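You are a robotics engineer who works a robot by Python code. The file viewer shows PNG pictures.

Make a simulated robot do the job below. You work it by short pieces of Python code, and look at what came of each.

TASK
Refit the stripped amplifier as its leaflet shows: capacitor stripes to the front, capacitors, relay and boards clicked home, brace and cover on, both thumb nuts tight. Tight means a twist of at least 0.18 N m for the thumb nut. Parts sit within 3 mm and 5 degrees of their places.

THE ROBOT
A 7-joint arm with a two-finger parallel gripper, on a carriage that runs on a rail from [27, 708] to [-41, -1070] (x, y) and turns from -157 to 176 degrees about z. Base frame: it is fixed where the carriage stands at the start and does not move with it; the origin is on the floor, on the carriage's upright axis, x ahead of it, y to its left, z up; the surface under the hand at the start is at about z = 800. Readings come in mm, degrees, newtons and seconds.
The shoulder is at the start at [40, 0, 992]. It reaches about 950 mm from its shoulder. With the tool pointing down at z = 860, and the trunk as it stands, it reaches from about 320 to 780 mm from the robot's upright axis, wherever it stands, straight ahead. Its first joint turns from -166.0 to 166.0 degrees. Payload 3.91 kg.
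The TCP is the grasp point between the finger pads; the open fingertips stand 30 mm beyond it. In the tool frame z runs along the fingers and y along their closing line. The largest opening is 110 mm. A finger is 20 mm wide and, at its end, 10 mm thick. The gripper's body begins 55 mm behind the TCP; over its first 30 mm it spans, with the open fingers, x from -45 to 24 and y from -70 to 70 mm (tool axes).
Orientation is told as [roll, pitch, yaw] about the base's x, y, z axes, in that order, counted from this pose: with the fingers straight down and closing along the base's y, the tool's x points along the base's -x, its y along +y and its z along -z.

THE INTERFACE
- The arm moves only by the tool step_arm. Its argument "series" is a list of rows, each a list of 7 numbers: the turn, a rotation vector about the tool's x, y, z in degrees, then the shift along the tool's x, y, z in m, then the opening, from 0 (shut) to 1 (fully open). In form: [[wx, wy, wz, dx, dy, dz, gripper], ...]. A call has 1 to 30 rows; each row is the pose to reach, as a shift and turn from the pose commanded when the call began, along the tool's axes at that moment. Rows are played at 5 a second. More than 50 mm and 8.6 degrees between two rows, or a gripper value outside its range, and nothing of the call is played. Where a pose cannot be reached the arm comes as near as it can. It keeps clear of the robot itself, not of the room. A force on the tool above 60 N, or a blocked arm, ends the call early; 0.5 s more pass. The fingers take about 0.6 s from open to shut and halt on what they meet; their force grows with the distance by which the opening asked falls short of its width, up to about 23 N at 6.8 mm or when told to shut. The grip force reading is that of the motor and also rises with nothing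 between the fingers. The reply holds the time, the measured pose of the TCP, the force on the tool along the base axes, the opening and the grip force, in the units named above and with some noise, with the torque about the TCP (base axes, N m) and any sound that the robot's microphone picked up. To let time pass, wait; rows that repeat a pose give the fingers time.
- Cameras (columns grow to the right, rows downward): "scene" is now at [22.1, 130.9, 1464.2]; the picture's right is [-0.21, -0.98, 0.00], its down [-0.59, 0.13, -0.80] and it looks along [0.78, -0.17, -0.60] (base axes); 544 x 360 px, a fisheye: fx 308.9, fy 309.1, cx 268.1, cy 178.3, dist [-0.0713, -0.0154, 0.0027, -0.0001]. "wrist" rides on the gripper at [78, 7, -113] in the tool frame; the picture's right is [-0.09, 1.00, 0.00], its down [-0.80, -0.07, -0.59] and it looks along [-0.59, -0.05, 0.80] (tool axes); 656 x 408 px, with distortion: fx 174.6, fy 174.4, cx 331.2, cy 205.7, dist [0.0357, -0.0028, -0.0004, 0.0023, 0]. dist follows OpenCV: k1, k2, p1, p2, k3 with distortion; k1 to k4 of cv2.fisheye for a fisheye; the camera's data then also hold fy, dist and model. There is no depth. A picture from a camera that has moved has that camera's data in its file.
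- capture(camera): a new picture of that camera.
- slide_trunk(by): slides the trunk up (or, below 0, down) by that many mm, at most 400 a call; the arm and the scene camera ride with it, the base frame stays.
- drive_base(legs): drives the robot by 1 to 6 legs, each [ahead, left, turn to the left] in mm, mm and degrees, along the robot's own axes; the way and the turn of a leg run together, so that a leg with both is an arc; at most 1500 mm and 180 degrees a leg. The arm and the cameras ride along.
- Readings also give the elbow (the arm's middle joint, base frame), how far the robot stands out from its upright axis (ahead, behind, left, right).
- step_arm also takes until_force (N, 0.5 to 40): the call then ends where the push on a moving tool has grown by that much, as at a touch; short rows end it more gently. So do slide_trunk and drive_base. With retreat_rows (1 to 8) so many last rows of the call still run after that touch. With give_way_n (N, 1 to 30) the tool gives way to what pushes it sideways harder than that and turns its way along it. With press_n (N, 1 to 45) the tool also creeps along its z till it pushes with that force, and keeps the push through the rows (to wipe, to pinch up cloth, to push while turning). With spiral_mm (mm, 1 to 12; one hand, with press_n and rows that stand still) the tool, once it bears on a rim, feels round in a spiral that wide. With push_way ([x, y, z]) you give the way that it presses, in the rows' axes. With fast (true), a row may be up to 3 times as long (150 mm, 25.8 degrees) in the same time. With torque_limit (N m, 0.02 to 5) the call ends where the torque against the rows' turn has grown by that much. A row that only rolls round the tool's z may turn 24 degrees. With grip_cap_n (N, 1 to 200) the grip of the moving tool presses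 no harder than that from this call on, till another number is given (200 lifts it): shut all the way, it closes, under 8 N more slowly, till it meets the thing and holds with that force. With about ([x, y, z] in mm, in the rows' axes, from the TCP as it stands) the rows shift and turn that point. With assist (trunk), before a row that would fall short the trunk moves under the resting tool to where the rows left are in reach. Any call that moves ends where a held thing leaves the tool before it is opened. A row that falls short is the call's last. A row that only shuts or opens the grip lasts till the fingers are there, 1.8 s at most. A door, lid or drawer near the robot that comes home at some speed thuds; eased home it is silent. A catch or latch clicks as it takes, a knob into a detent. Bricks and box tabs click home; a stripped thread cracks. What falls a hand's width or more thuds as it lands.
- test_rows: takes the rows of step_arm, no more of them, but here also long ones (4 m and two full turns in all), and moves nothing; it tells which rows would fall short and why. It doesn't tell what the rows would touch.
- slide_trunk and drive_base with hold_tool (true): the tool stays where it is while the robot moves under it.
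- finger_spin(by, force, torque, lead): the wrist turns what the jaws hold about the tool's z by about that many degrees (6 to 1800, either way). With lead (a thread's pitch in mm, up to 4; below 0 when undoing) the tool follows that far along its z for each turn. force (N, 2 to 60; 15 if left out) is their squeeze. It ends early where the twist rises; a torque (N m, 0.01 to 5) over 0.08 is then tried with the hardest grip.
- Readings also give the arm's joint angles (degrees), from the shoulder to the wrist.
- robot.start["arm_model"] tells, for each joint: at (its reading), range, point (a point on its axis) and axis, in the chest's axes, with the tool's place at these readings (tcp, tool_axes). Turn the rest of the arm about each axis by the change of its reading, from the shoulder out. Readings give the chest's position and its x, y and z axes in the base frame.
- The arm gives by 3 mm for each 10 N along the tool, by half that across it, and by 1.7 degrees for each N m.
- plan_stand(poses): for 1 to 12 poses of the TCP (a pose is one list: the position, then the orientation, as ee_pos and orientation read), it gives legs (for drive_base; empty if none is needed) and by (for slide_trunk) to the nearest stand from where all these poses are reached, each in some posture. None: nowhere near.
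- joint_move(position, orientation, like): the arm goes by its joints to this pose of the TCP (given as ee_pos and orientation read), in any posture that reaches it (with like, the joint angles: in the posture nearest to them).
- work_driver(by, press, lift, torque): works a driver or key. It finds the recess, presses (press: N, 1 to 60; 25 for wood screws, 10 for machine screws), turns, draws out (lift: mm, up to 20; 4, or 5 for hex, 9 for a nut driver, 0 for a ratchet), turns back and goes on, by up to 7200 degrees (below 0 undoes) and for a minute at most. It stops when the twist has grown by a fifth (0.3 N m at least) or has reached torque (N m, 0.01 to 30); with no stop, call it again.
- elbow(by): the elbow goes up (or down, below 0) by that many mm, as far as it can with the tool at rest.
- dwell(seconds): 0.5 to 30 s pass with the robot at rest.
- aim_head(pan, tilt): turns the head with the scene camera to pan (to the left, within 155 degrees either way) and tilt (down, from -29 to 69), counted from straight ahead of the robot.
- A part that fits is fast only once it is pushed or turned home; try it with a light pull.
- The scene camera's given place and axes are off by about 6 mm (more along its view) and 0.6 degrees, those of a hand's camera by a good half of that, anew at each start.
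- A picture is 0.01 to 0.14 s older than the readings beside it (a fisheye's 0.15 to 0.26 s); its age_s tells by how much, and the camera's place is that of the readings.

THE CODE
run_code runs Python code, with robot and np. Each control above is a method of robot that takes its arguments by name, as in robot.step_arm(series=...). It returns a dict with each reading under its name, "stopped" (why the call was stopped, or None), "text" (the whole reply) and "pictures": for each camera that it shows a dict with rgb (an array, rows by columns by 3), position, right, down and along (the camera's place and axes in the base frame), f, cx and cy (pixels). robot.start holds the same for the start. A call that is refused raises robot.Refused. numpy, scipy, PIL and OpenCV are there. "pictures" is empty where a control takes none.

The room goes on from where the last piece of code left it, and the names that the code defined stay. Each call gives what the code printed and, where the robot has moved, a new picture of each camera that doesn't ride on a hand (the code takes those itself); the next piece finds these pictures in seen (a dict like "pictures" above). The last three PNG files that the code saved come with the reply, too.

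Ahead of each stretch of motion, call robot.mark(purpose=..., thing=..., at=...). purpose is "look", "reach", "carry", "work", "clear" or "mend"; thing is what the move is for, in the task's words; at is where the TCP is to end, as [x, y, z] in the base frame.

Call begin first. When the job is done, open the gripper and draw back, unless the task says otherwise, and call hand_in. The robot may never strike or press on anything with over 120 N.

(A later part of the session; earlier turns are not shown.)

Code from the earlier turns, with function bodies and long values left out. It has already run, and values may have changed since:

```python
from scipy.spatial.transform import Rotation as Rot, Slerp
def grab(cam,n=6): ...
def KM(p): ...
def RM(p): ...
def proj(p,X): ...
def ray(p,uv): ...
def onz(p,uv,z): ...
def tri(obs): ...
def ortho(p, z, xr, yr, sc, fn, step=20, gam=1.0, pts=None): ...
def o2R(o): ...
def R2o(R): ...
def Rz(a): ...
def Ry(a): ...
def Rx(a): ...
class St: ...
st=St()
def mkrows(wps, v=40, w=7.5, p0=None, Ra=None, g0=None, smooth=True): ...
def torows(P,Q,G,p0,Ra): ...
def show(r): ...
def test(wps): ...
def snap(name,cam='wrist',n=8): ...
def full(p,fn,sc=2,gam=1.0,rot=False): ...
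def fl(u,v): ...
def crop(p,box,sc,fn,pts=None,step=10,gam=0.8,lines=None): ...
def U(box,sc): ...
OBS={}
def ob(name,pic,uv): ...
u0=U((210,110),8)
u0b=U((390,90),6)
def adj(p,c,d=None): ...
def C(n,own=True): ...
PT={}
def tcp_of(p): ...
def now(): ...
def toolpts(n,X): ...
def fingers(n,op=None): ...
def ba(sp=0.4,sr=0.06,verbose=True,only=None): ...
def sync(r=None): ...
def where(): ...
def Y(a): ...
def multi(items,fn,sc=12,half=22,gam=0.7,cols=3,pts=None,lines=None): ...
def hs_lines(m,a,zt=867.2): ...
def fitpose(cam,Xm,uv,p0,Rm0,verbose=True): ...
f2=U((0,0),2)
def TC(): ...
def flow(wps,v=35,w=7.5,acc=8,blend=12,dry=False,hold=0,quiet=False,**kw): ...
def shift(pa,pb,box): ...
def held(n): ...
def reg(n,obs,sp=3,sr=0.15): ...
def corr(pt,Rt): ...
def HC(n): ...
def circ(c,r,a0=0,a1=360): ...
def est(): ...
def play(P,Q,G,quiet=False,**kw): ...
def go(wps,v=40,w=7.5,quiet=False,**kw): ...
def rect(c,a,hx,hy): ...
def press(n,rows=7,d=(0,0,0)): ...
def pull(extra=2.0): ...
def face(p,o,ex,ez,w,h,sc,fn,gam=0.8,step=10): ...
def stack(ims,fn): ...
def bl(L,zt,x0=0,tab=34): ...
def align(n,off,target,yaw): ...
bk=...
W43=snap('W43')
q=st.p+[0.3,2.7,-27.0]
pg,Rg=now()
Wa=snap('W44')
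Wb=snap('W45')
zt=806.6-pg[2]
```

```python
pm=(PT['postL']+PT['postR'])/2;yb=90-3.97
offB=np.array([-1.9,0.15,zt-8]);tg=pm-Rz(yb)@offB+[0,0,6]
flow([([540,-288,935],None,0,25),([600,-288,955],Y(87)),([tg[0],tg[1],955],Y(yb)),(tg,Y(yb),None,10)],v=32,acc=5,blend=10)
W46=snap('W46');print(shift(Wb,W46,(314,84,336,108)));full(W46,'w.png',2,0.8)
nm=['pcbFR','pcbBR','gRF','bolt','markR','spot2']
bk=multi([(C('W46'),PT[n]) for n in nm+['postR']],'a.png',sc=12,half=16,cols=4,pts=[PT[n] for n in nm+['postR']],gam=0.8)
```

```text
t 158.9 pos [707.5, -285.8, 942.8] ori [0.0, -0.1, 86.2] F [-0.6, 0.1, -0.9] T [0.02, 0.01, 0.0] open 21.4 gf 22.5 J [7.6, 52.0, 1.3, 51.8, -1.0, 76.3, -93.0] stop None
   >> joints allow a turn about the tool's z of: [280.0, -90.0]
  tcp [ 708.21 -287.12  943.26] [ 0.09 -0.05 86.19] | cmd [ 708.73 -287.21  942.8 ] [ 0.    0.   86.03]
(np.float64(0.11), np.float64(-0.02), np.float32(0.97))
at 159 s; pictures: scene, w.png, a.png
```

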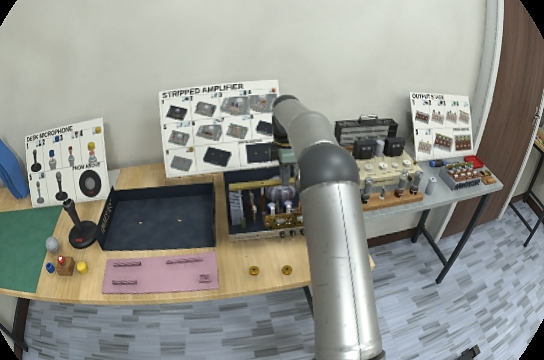

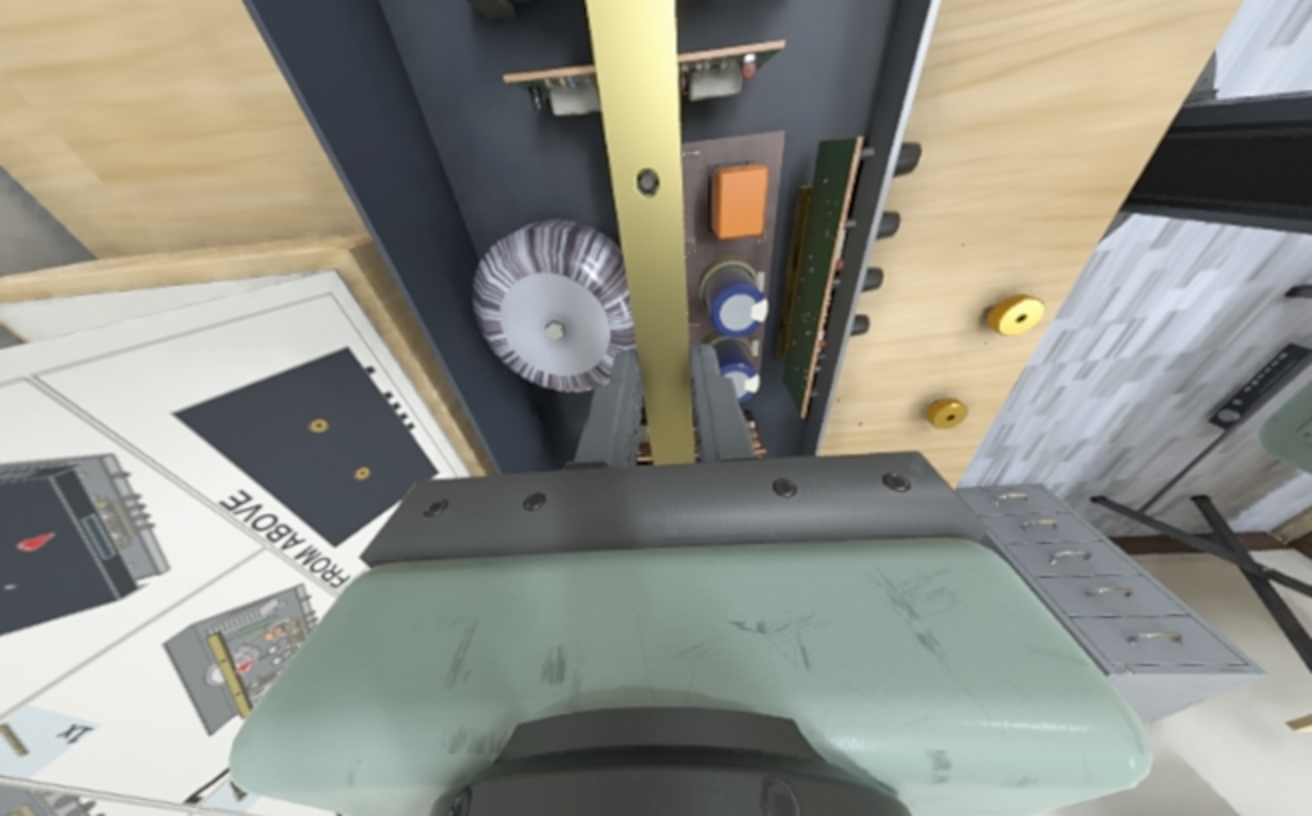

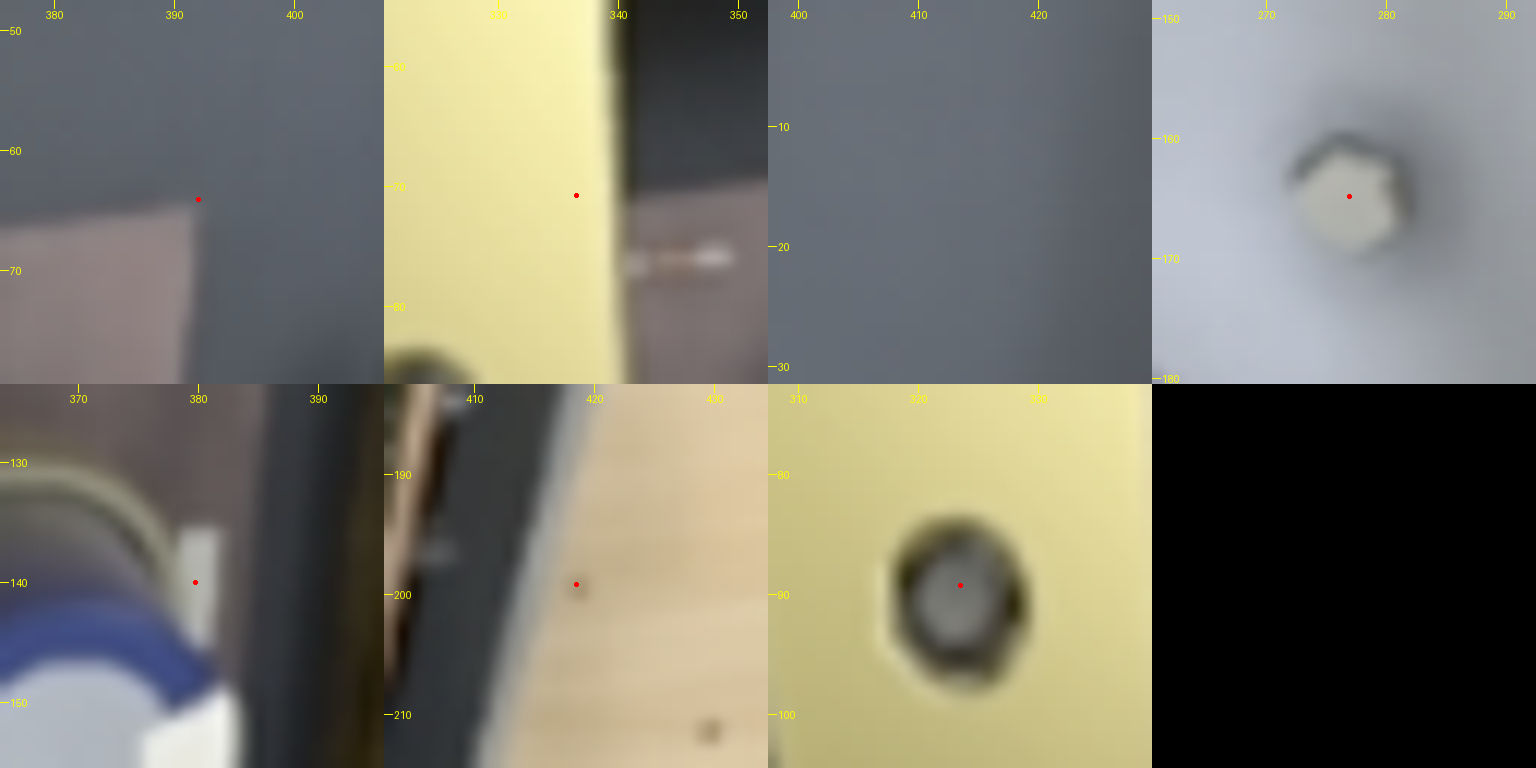

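```python
o=dict(pcbFR=bk(196,203),bolt=bk(1346,203),spot2=bk(577,588),postR=bk(956,598))
reg('W46',o,2,0.08)
q,S=align('W46',offB,pm,yb)
r=go([(q+[0,0,1.5],S,None,3),(q+[0,0,-6],None,None,2),(q+[0,0,-22],None,None,4)],until_force=3.5)
W47=snap('W47');print(shift(W46,W47,(308,110,345,160)));crop(C('W47'),(290,60,370,130),12,'b.png',pts=[PT['postR']])
```

```text
W46 reg [ 0.02 -0.01 -0.03 -0.34 -0.47 -0.63] res 0.06 0.15
tip [ 707.6  -289.39  909.58] err [-0.85 -0.3   5.85] ori [ 0.08 -0.07 86.16]
t 161.2 pos [710.1, -286.6, 926.4] ori [0.1, -0.1, 86.1] F [-0.6, 0.4, -1.6] T [0.04, 0.02, -0.05] open 21.4 gf 23.2 J [7.7, 52.9, 1.4, 52.7, -1.1, 74.5, -92.9] stop stopped in row 9: the force on the tool changed by as much as was asked; the commanded pose now lies on the row's line, as far along as the tool got
   >> joints allow a turn about the tool's z of: [280.0, -90.0] | stopped in row 9: the force on the tool changed by as much as was asked; the commanded pose now lies on the row's line, as far along as the tool got
  tcp [ 709.62 -287.73  925.87] [ 0.11 -0.06 86.08] | cmd [ 709.54 -286.87  925.94] [-0.08  0.07 85.9 ]
(np.float64(0.47), np.float64(5.21), np.float32(0.92))
at 161 s; pictures: scene, b.png
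```

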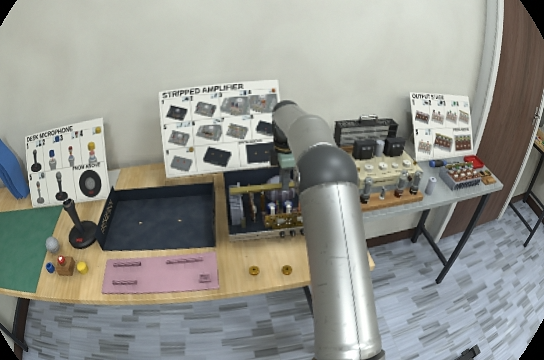

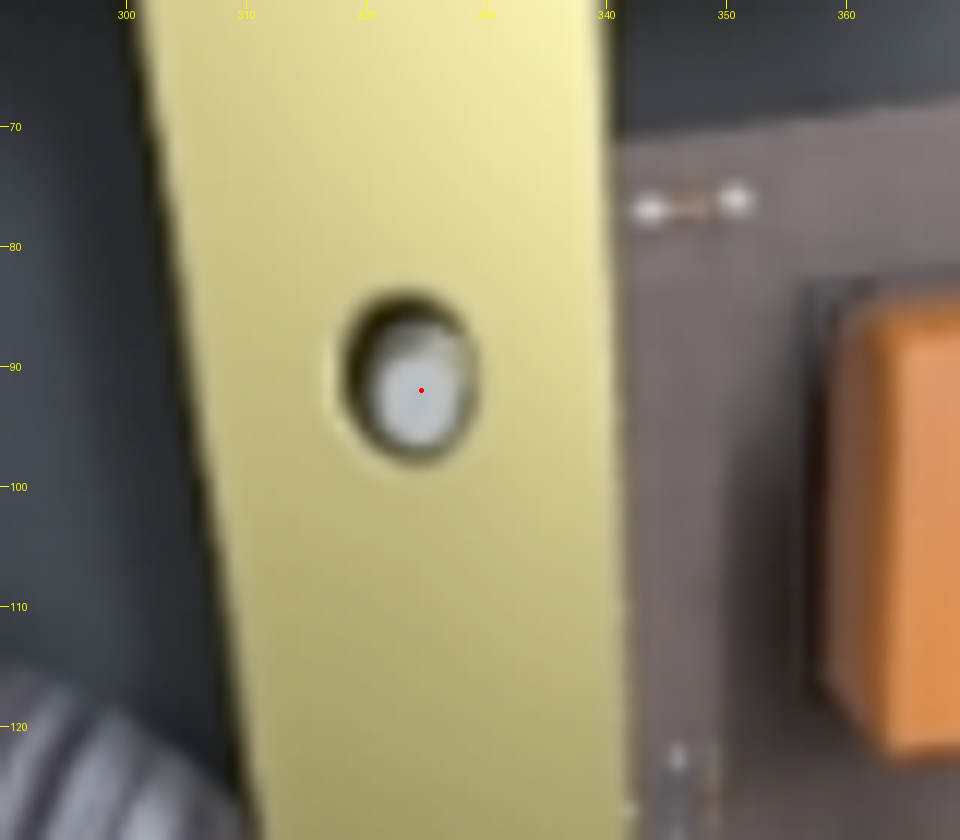

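```python
q=st.p+[-0.6,0.3,0]
r=go([(q+[0,0,-2],None),([q[0],q[1],908.5],None,None,4)],until_force=8)
W48=snap('W48');full(W48,'w.png',2,0.8)
```

```text
t 162.5 pos [709.9, -285.8, 911.4] ori [0.0, -0.1, 86.1] F [0.0, -0.4, 3.8] T [0.03, 0.03, -0.04] open 21.4 gf 22.8 J [7.7, 53.5, 1.5, 54.0, -1.1, 72.5, -92.8] stop None
   >> joints allow a turn about the tool's z of: [290.0, -90.0]
  tcp [ 709.97 -286.22  910.86] [-0.02  0.03 86.08] | cmd [ 708.94 -286.57  908.5 ] [-0.08  0.07 85.9 ]
at 163 s; pictures: scene, w.png
```

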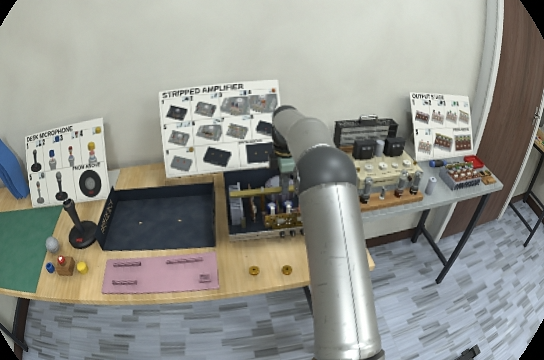

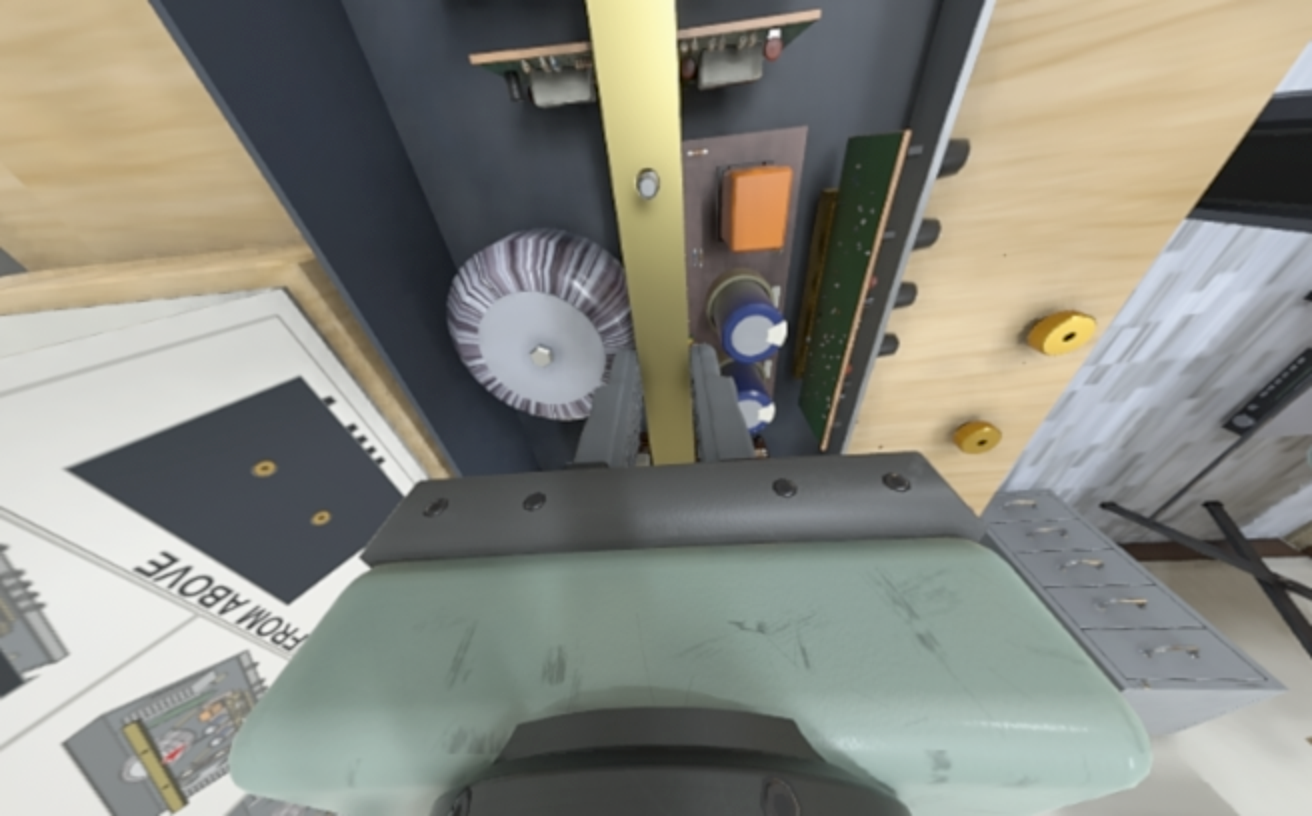

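```python
cm=np.array([738.5,112.0,0]);aV=-5.86;aC=-4.0;pm0=np.array([708.45,-289.09,0])
def inV(X): return (np.array(X)-cm)@Rz(aV)
def inC(X): return (np.array(X)-pm0)@Rz(aC)
def T(obs): 
    X,e=tri([(C(n),uv) for n,uv in obs]);return X,np.abs(e).max()
for nme,obs in dict(NLb=[(k,v) for k,v in OBS['covNL_bot'].items()],NLt=[(k,v) for k,v in OBS['covNL_top'].items()],
  NRb=[('W27',f2(446,265)),('W39',f2(547,127)),('W5',f2(351,268)),('W10',f2(433,115))],NRt=[('W27',f2(351,314)),('W39',f2(485,116)),('W5',f2(251,298)),('W3',fl(1114,620))],
  FRt=[('W8',f2(384,6)),('W1',fl(447,465))],FRb=[('W8',f2(493,64)),('W1',fl(469,523))],FLt=[('W31',f2(78,530)),('W0',u0b(735,1088))],FLb=[('W31',f2(205,452)),('W0',u0b(625,965))],FLwall=[('W31',f2(122,500)),('W0',u0b(700,1048))]).items():
    X,e=T(obs);print(nme,X,inV(X),e)
for nme,obs in dict(panelLt=[('W27',f2(331,171)),('W0',u0(1355,680)),('W23',f2(458,475))],panelLb=[('W27',f2(383,168)),('W0',u0(1337,637)),('W23',f2(472,451))],panelRt=[('W0',u0(127,697)),('W34',f2(393,20))],
  rearRt=[('W1',fl(903,435)),('W18',f2(157,561)),('W38',f2(231,584))],rearLt=[('W34',f2(1233,549)),('W43',f2(235,694))],rearRb=[('W1',fl(878,500)),('W38',f2(329,492))],lipRB=[('W1',fl(884,490)),('W38',f2(291,485))],lipRF=[('W13',f2(553,22)),('W34',f2(418,32))]).items():
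    X,e=T(obs);print(nme,X,inC(X),e)
for nme,obs in dict(leafBR=[('W48',f2(283,288)),('W46',f2(335,270)),('W1',fl(725,431))],standFR=[('W48',f2(305,256)),('W46',f2(352,246))],leafBL=[('W1',fl(292,456)),('W39',f2(133,484)),('W36',f2(1247,491))],standFL=[('W1',fl(283,466)),('W36',f2(1199,453))]).items():
    X,e=T(obs);print(nme,X,e)
ortho(C('S36'),800,(380,1150),(-750,900),1,'a.png',50,0.8)
ortho(C('S0'),800,(380,1150),(-750,900),1,'b.png',50,0.8)
```

```text
NLb [638.41 306.26 800.81] [-119.4   183.03  800.81] 0.8
NLt [637.65 307.02 872.01] [-120.23  183.7   872.01] 0.4
NRb [602.08 -58.58 799.94] [-118.29 -183.62  799.94] 0.9
NRt [601.35 -58.11 872.41] [-119.06 -183.22  872.41] 0.8
FRt [839.13 -82.5  872.99] [ 119.96 -183.21  872.99] 0.1
FRb [838.33 -82.91 802.46] [ 119.21 -183.7   802.46] 0.3
FLt [871.26 278.8  874.49] [115.04 179.49 874.49] 0.8
FLb [866.44 277.67 806.62] [110.36 177.87 806.62] 0.3
FLwall [866.94 276.05 855.08] [111.02 176.31 855.08] 1.2
panelLt [ 604.69 -100.83  835.46] [-116.64  180.57  835.46] 3.2
panelLb [ 602.83 -101.03  811.29] [-118.48  180.23  811.29] 0.5
panelRt [ 579.51 -460.65  835.2 ] [-116.65 -180.14  835.2 ] 0.3
rearRt [ 812.57 -475.81  886.73] [ 116.89 -179.    886.73] 1.7
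rearLt [ 839.36 -117.92  885.41] [118.65 179.88 885.41] 0.3
rearRb [ 815.41 -478.37  810.  ] [ 119.91 -181.36  810.  ] 0.3
lipRB [ 783.22 -452.59  844.64] [  86.   -157.88  844.64] 6.2
lipRF [ 579.8  -460.71  821.44] [-116.37 -180.18  821.44] 0.8
leafBR [ 868.63 -340.26  865.77] 0.7
standFR [ 869.83 -348.34  844.45] 0.3
leafBL [886.18  79.82 864.16] 0.7
standFL [881.7   91.42 848.4 ] 9.8
at 163 s; pictures: a.png, b.png
```

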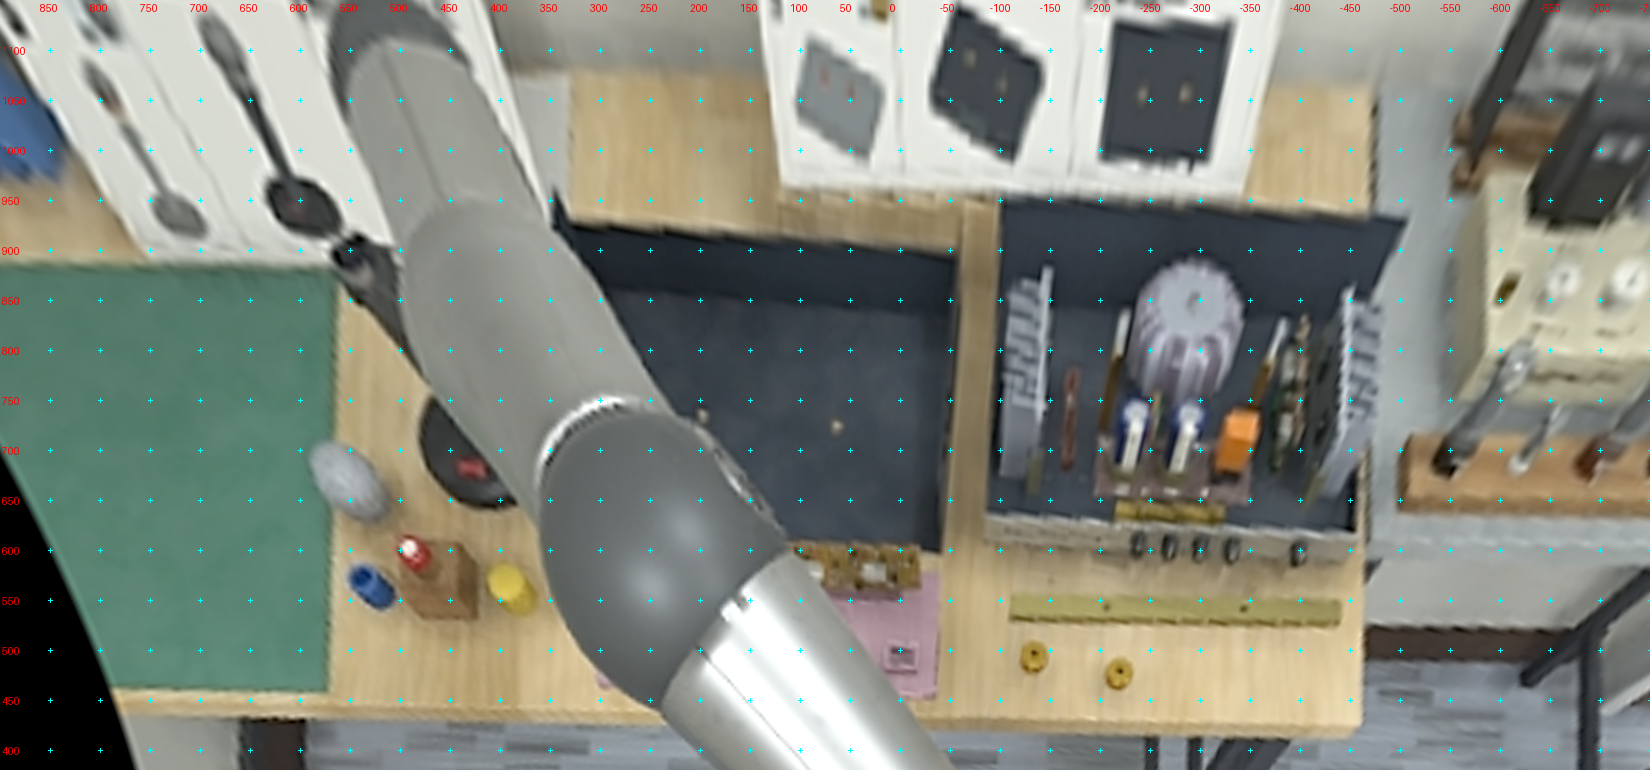

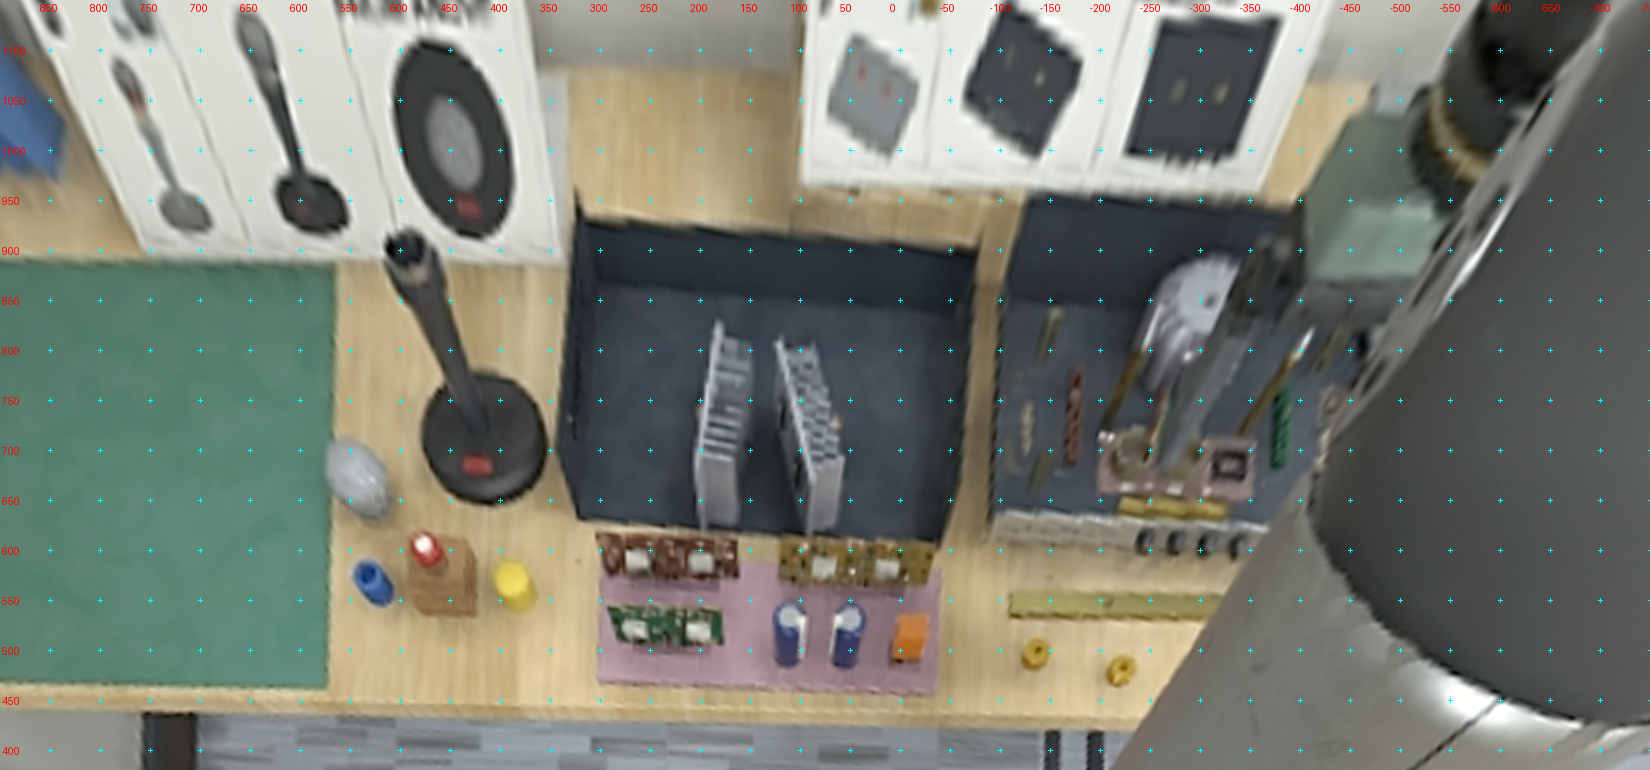

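```python
t=TC()
for uv in [(232,765),(1150,760),(361,560),(985,528),(418,480),(920,452)]:
    d=ray(t,f2(*uv))[0];print(uv,t['position']+d*(24-t['position'][0])/d[0])
print('mat',T([('W39',f2(596,124)),('W27',f2(487,262))]),T([('W39',f2(875,90)),('W27',f2(719,245))]),onz(C('W36'),f2(708,163),808),onz(C('W36'),f2(457,186),808))
def VP(x,y,z): return cm+Rz(aV)@[x,y,0]+[0,0,z]
gV=VP(20,-182.6,836);print(gV)
robot.mark(purpose='clear',thing='brace',at=[709,-286,955])
go([(st.p+[0,0,3],None,31)],quiet=True)
flow([([709,-286,928],None,31),([712,-280,958],Y(50),26)],v=30,w=8.4,acc=12,blend=4)
robot.mark(purpose='reach',thing='cover',at=gV.tolist())
r=robot.drive_base(legs=[[7.7,202,0]]);show(r);print(r['robot x, y, heading']);sync(r);where()
flow([(gV+[0,0,88],Y(aV),20)],v=30,w=8.4,acc=12)
W49=snap('W49');S49=snap('S49','scene');full(W49,'w.png',2,0.7)
def covP0(): return [[VP(-120,s*183.5,799),VP(-120,s*183.5,872.4),VP(120,s*183.5,872.4),VP(120,s*183.5,799)] for s in(1,-1)]+[[VP(-120,183.5,800),VP(-120,-183.5,800)]]
crop(C('W49'),(240,0,480,235),6,'b.png',lines=covP0(),pts=[PT['covHoleR'],PT['gLF'],PT['postL']],gam=0.6)
```

```text
(232, 765) [  24.    -48.81 -100.71]
(1150, 760) [  24.     50.04 -101.1 ]
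(361, 560) [ 24.   -52.36 -75.43]
(985, 528) [ 24.    53.65 -74.84]
(418, 480) [ 24.   -53.28 -56.54]
(920, 452) [ 24.    53.91 -57.03]
mat (array([577.73, -57.22, 802.91]), np.float64(0.5)) (array([453.67, -50.51, 803.54]), np.float64(0.2)) [595.45 281.16 808.  ] [473.93 287.9  808.  ]
[739.75 -71.69 836.  ]
  tcp [ 709.01 -287.7   910.17] [ 0.01  0.02 86.08] | cmd [ 708.94 -286.57  911.5 ] [-0.08  0.07 85.9 ]
t 165.1 pos [713.6, -279.8, 958.3] ori [-0.2, -0.1, 49.9] F [0.4, -0.7, 0.8] T [0.01, -0.01, -0.01] open 27.8 gf 0.1 J [4.4, 52.4, -4.9, 48.7, 3.9, 78.9, -58.3] stop None
   >> joints allow a turn about the tool's z of: [250.0, -120.0]
  tcp [ 711.57 -281.11  958.82] [-0.16  0.   50.03] | cmd [ 712. -280.  958.] [ 0.  0. 50.]
t 166.8 pos [719.4, -79.7, 958.8] ori [-0.2, -0.1, 49.9] F [-0.2, -0.2, -0.1] T [-0.01, -0.01, 0.01] open 27.8 gf 0.0 J [4.4, 52.3, -4.8, 48.7, 3.8, 78.9, -58.4] stop None
[-2.5, -2.2, -0.3]
  tcp [719.35 -81.53 957.8 ] [-0.18 -0.05 50.05] | cmd [719.35 -81.53 957.8 ] [-0.18 -0.05 50.05]
t 169.7 pos [739.9, -71.5, 924.6] ori [-0.1, 0.1, -5.9] F [-0.2, 0.3, 0.2] T [0.02, -0.01, -0.04] open 21.4 gf 0.1 J [0.8, 59.0, -13.6, 42.2, 11.6, 79.9, -4.3] stop None
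   >> joints allow a turn about the tool's z of: [190.0, -180.0]
  tcp [738.91 -73.24 924.24] [-0.21  0.21 -5.95] | cmd [739.75 -71.69 924.  ] [ 0.    0.   -5.86]
at 170 s; pictures: scene, w.png, b.png
```

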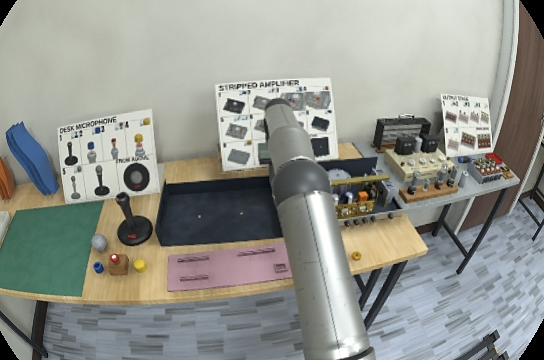

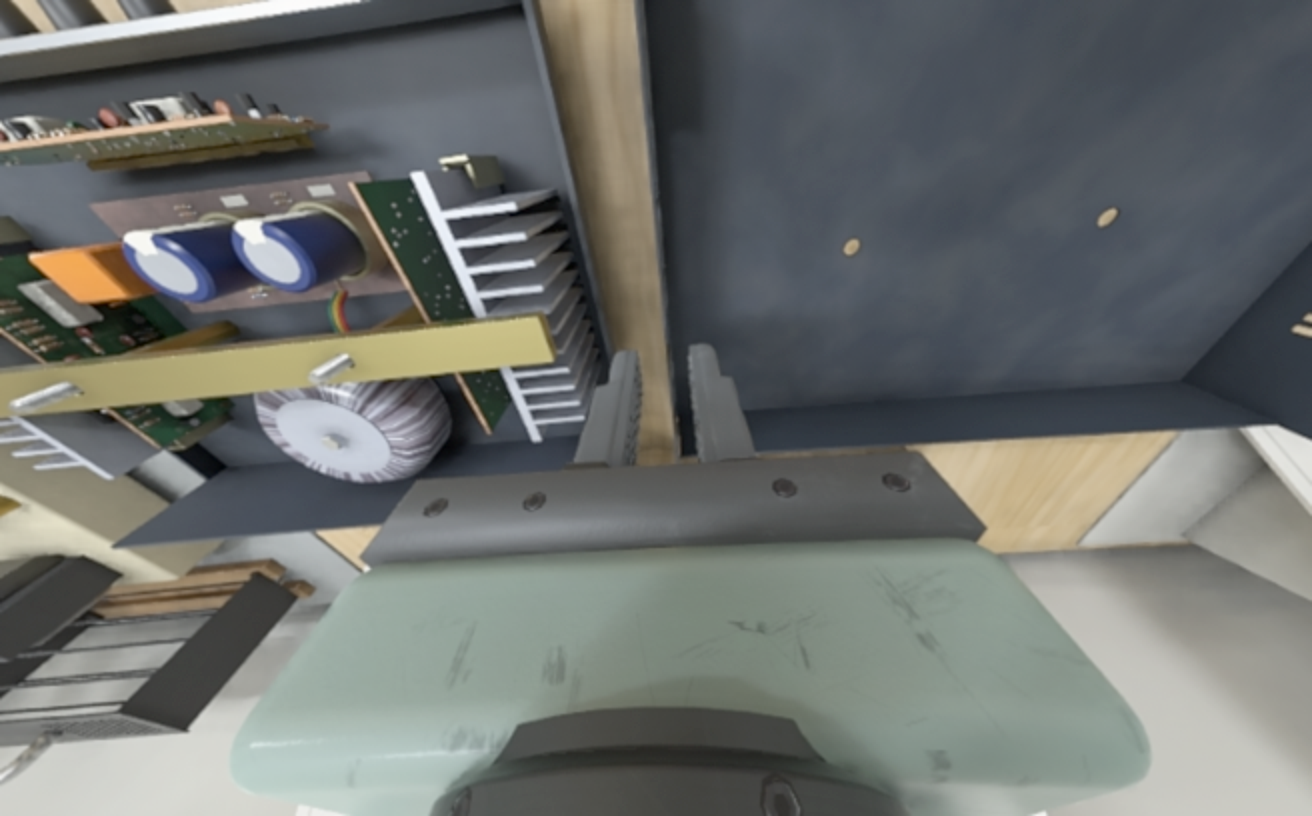

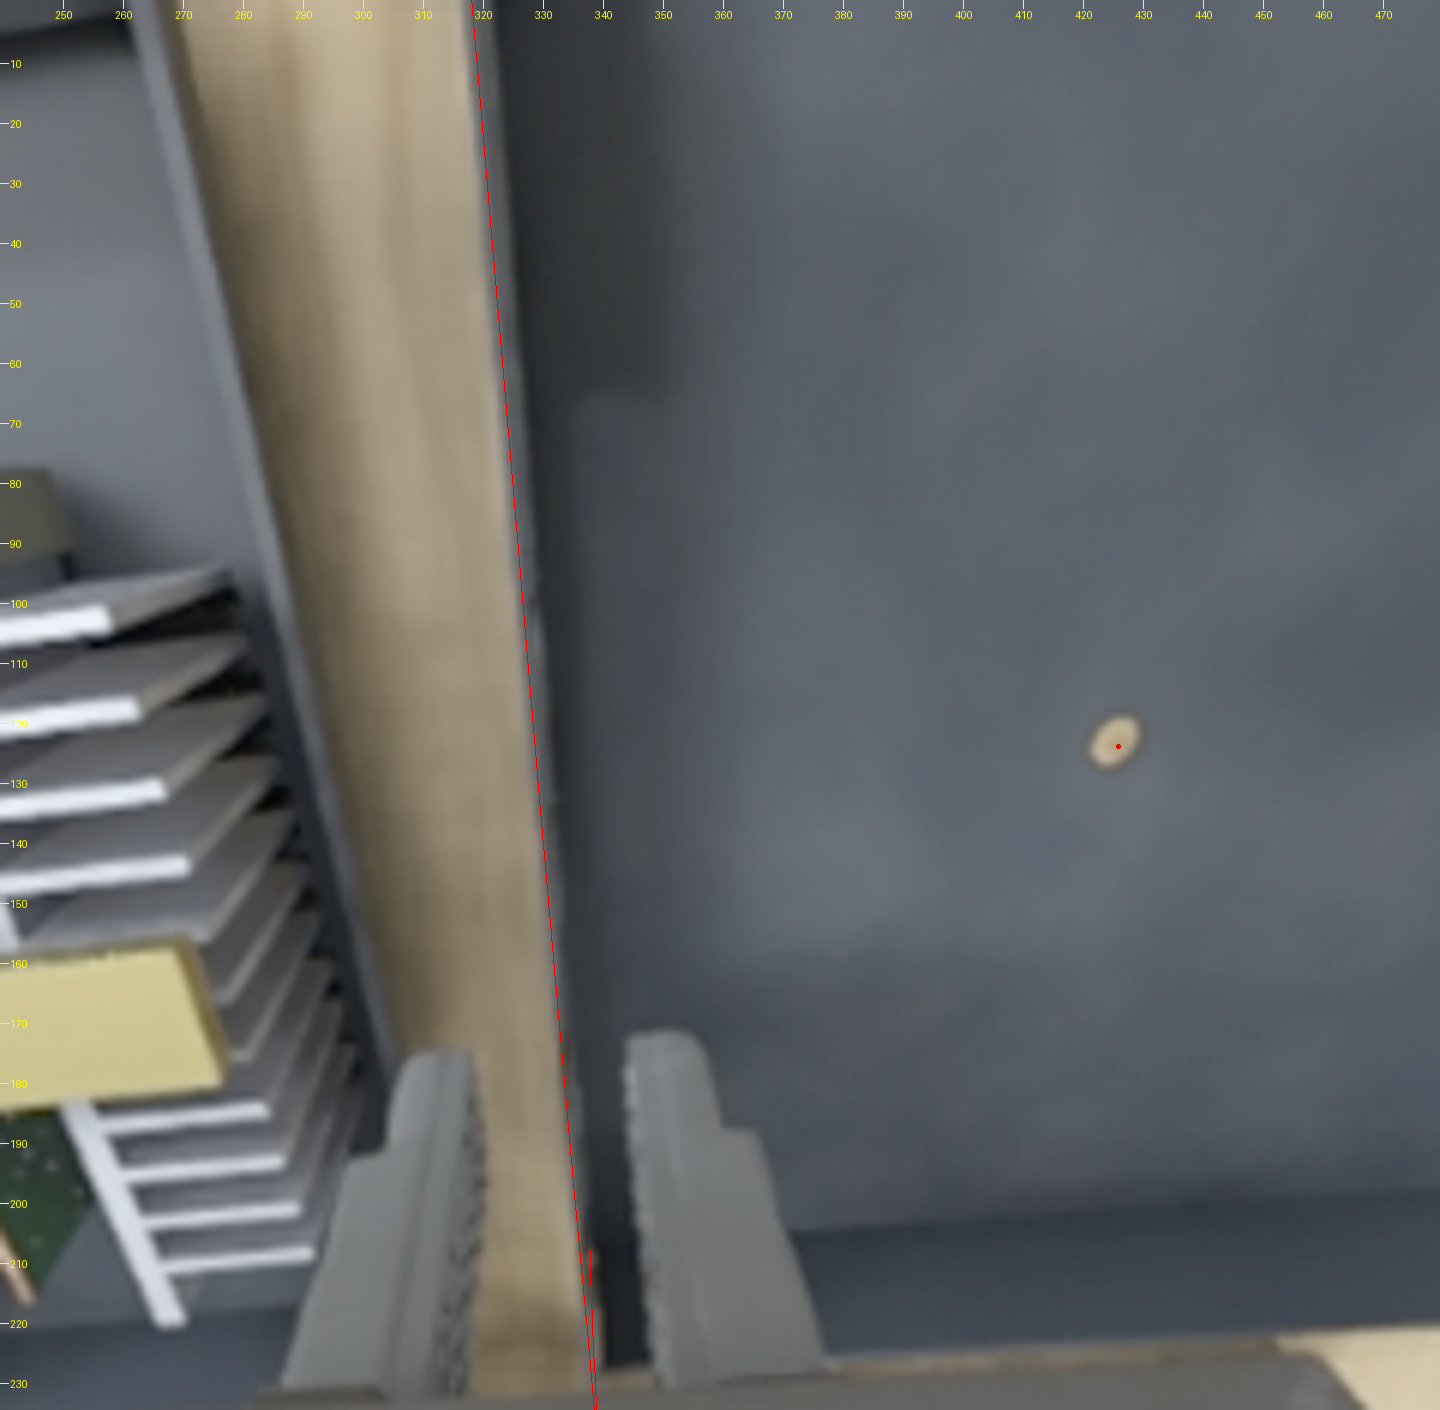

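```python
gV[2]=838
q,S=corr(gV+[-0.5,-0.5,0],Y(aV));q=(q+gV)/2
flow([(q,S,15)],v=25,acc=8)
go([(st.p,None,0)]);pg,Rg=now()
W50=snap('W50');full(W50,'w.png',2,0.7)
ey=Rz(aV)@[0,1,0];hinge=VP(-119.5,-182.6,798.8)
cp0,cR0=st.p.copy(),st.R.copy();e0=cp0-pg
def tipPose(b,sh=None,dz=0):
    Rb=Rot.from_rotvec(-np.radians(b)*ey).as_matrix()
    if sh is None: sh=-16*np.clip((b-15)/55,0,1)
    return hinge+Rb@(pg-hinge)+e0+ey*sh+[0,0,dz],Rb@cR0
r=test([tipPose(b) for b in range(5,91,5)]);print(r.keys());print(tipPose(90)[0])
```

```text
t 171.4 pos [740.8, -69.1, 838.3] ori [0.0, -0.4, -5.9] F [0.3, 0.1, 1.2] T [-0.03, 0.01, -0.02] open 15.8 gf 0.0 J [0.4, 62.6, -12.5, 48.7, 12.0, 69.4, -4.9] stop None
   >> joints allow a turn about the tool's z of: [190.0, -180.0]
  tcp [739.37 -70.72 836.81] [ 0.16 -0.24 -5.95] | cmd [739.82 -71.24 837.84] [ 0.21 -0.21 -5.77]
t 171.9 pos [741.0, -71.2, 839.3] ori [0.1, -0.3, -5.8] F [-0.3, -1.8, 0.7] T [-0.08, -0.01, 0.08] open 2.2 gf 23.3 J [0.4, 62.7, -12.6, 48.7, 12.0, 69.3, -5.0] stop None
   >> mean force: [-0.02, -0.53, 0.03] | joints allow a turn about the tool's z of: [190.0, -180.0]
  tcp [740.09 -69.97 837.62] [ 0.06 -0.24 -5.79] | cmd [739.82 -71.24 837.84] [ 0.21 -0.21 -5.77]
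every row is in reach
dict_keys(['stopped', 'text', 'every row is in reach', 'pictures'])
[560.65 -68.93 938.68]
at 172 s; pictures: scene, w.png
```

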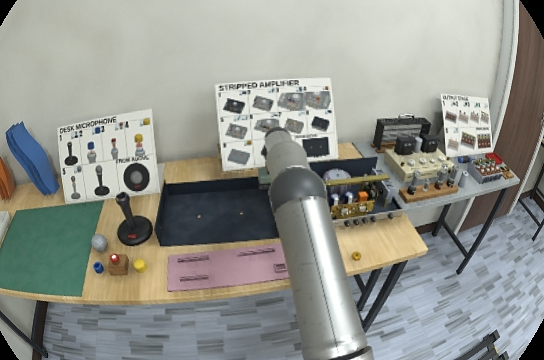

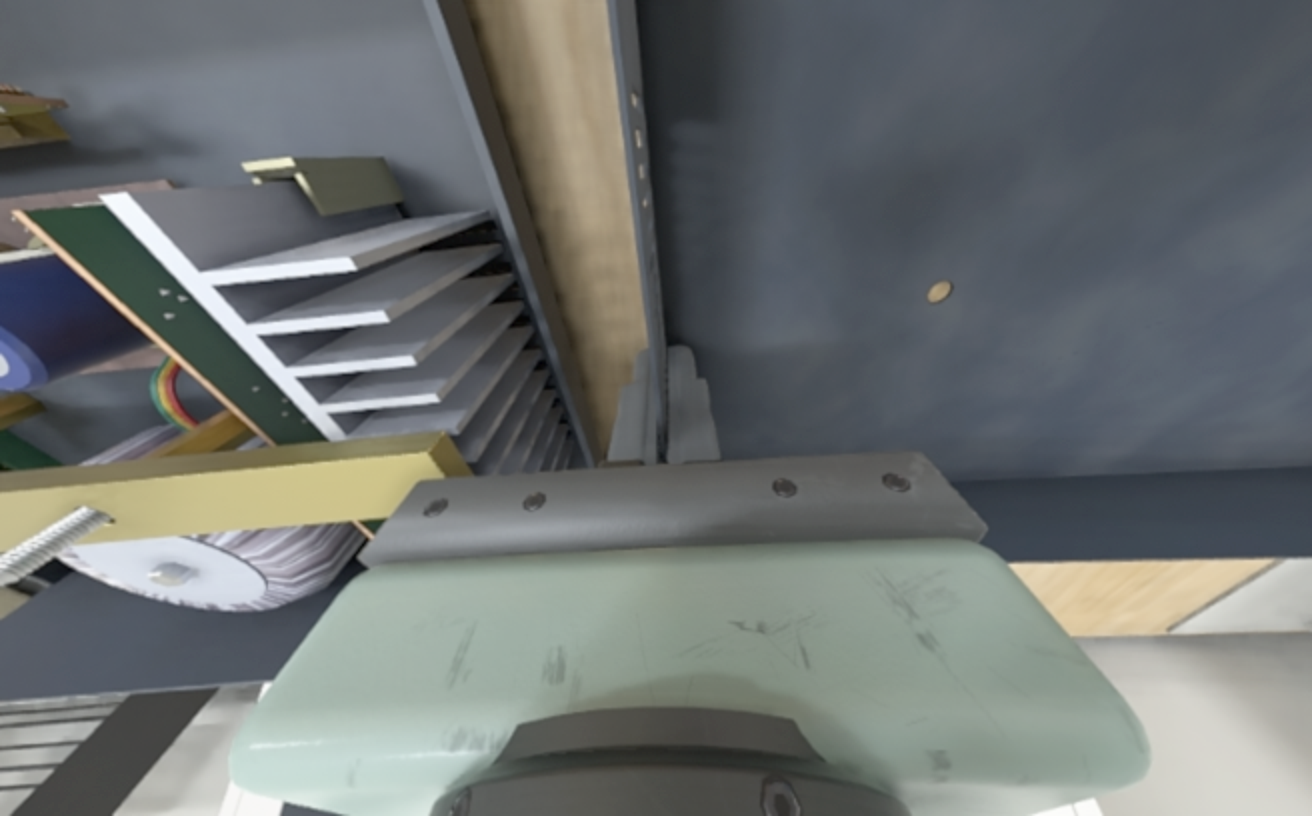

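```python
robot.mark(purpose='work',thing='cover',at=tipPose(90)[0].tolist())
def seq(poses,g=0,**kw): return play([np.array(p[0]) for p in poses],[p[1] for p in poses],[g/110]*len(poses),**kw)
seq([tipPose(b,dz=min(3,b)) for b in (0.7,2.2,4.5,7.5,11,14,16.5,18,18,18)])
W51=snap('W51');print(shift(W50,W51,(458,134,482,158)));full(W51,'w.png',2,0.7)
```

```text
t 174.7 pos [720.2, -69.2, 882.0] ori [-0.8, -18.2, -5.5] F [1.3, -0.2, -7.5] T [-0.96, 0.28, -0.13] open 2.8 gf 22.5 J [-2.3, 45.4, -12.6, 77.1, 12.6, 40.5, -8.2] stop None
   >> mean force: [0.56, 0.25, -7.58] | joints allow a turn about the tool's z of: [210.0, -200.0]
  tcp [720.29 -70.59 881.35] [ -0.75 -18.09  -5.59] | cmd [721.   -70.18 882.1 ] [  0.18 -18.21  -5.77]
(np.float64(7.24), np.float64(6.16), np.float32(0.3))
at 175 s; pictures: scene, w.png
```

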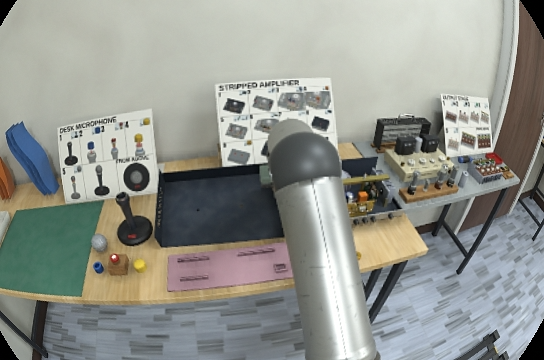

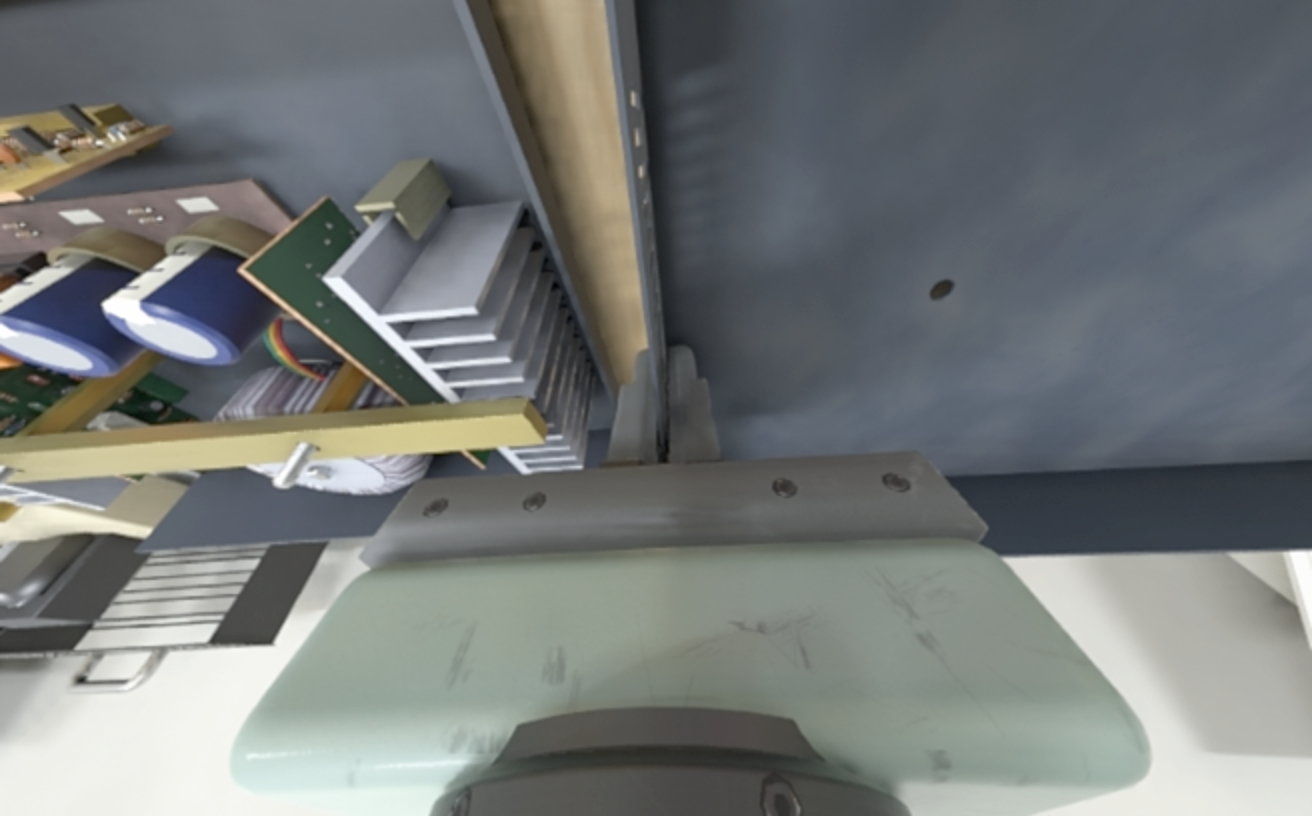

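```python
def shf(b): return -16*np.clip((b-18)/32,0,1)
seq([tipPose(b,shf(b),np.interp(b,[18,26,50],[3,1.5,1.0])) for b in (19,21,24,27.5,31,34.5,38,41.5,45,47.5,49.3,50,50,50)])
W52=snap('W52');S52=snap('S52','scene');full(W52,'w.png',2,0.7);crop(S52,(140,150,320,300),8,'b.png')
```

```text
t 177.6 pos [658.5, -78.6, 933.5] ori [0.4, -50.0, -6.1] F [0.5, 0.3, -5.6] T [-0.66, 0.36, -0.17] open 2.7 gf 22.7 J [19.5, 27.4, 14.4, 112.9, 17.8, -10.1, -23.2] stop None
   >> mean force: [0.35, 0.16, -6.9] | joints allow a turn about the tool's z of: [310.0, -310.0]
  tcp [658.59 -78.45 931.95] [  0.5  -49.83  -6.07] | cmd [658.98 -79.02 931.96] [  0.1  -50.21  -5.72]
at 178 s; pictures: scene, w.png, b.png
```

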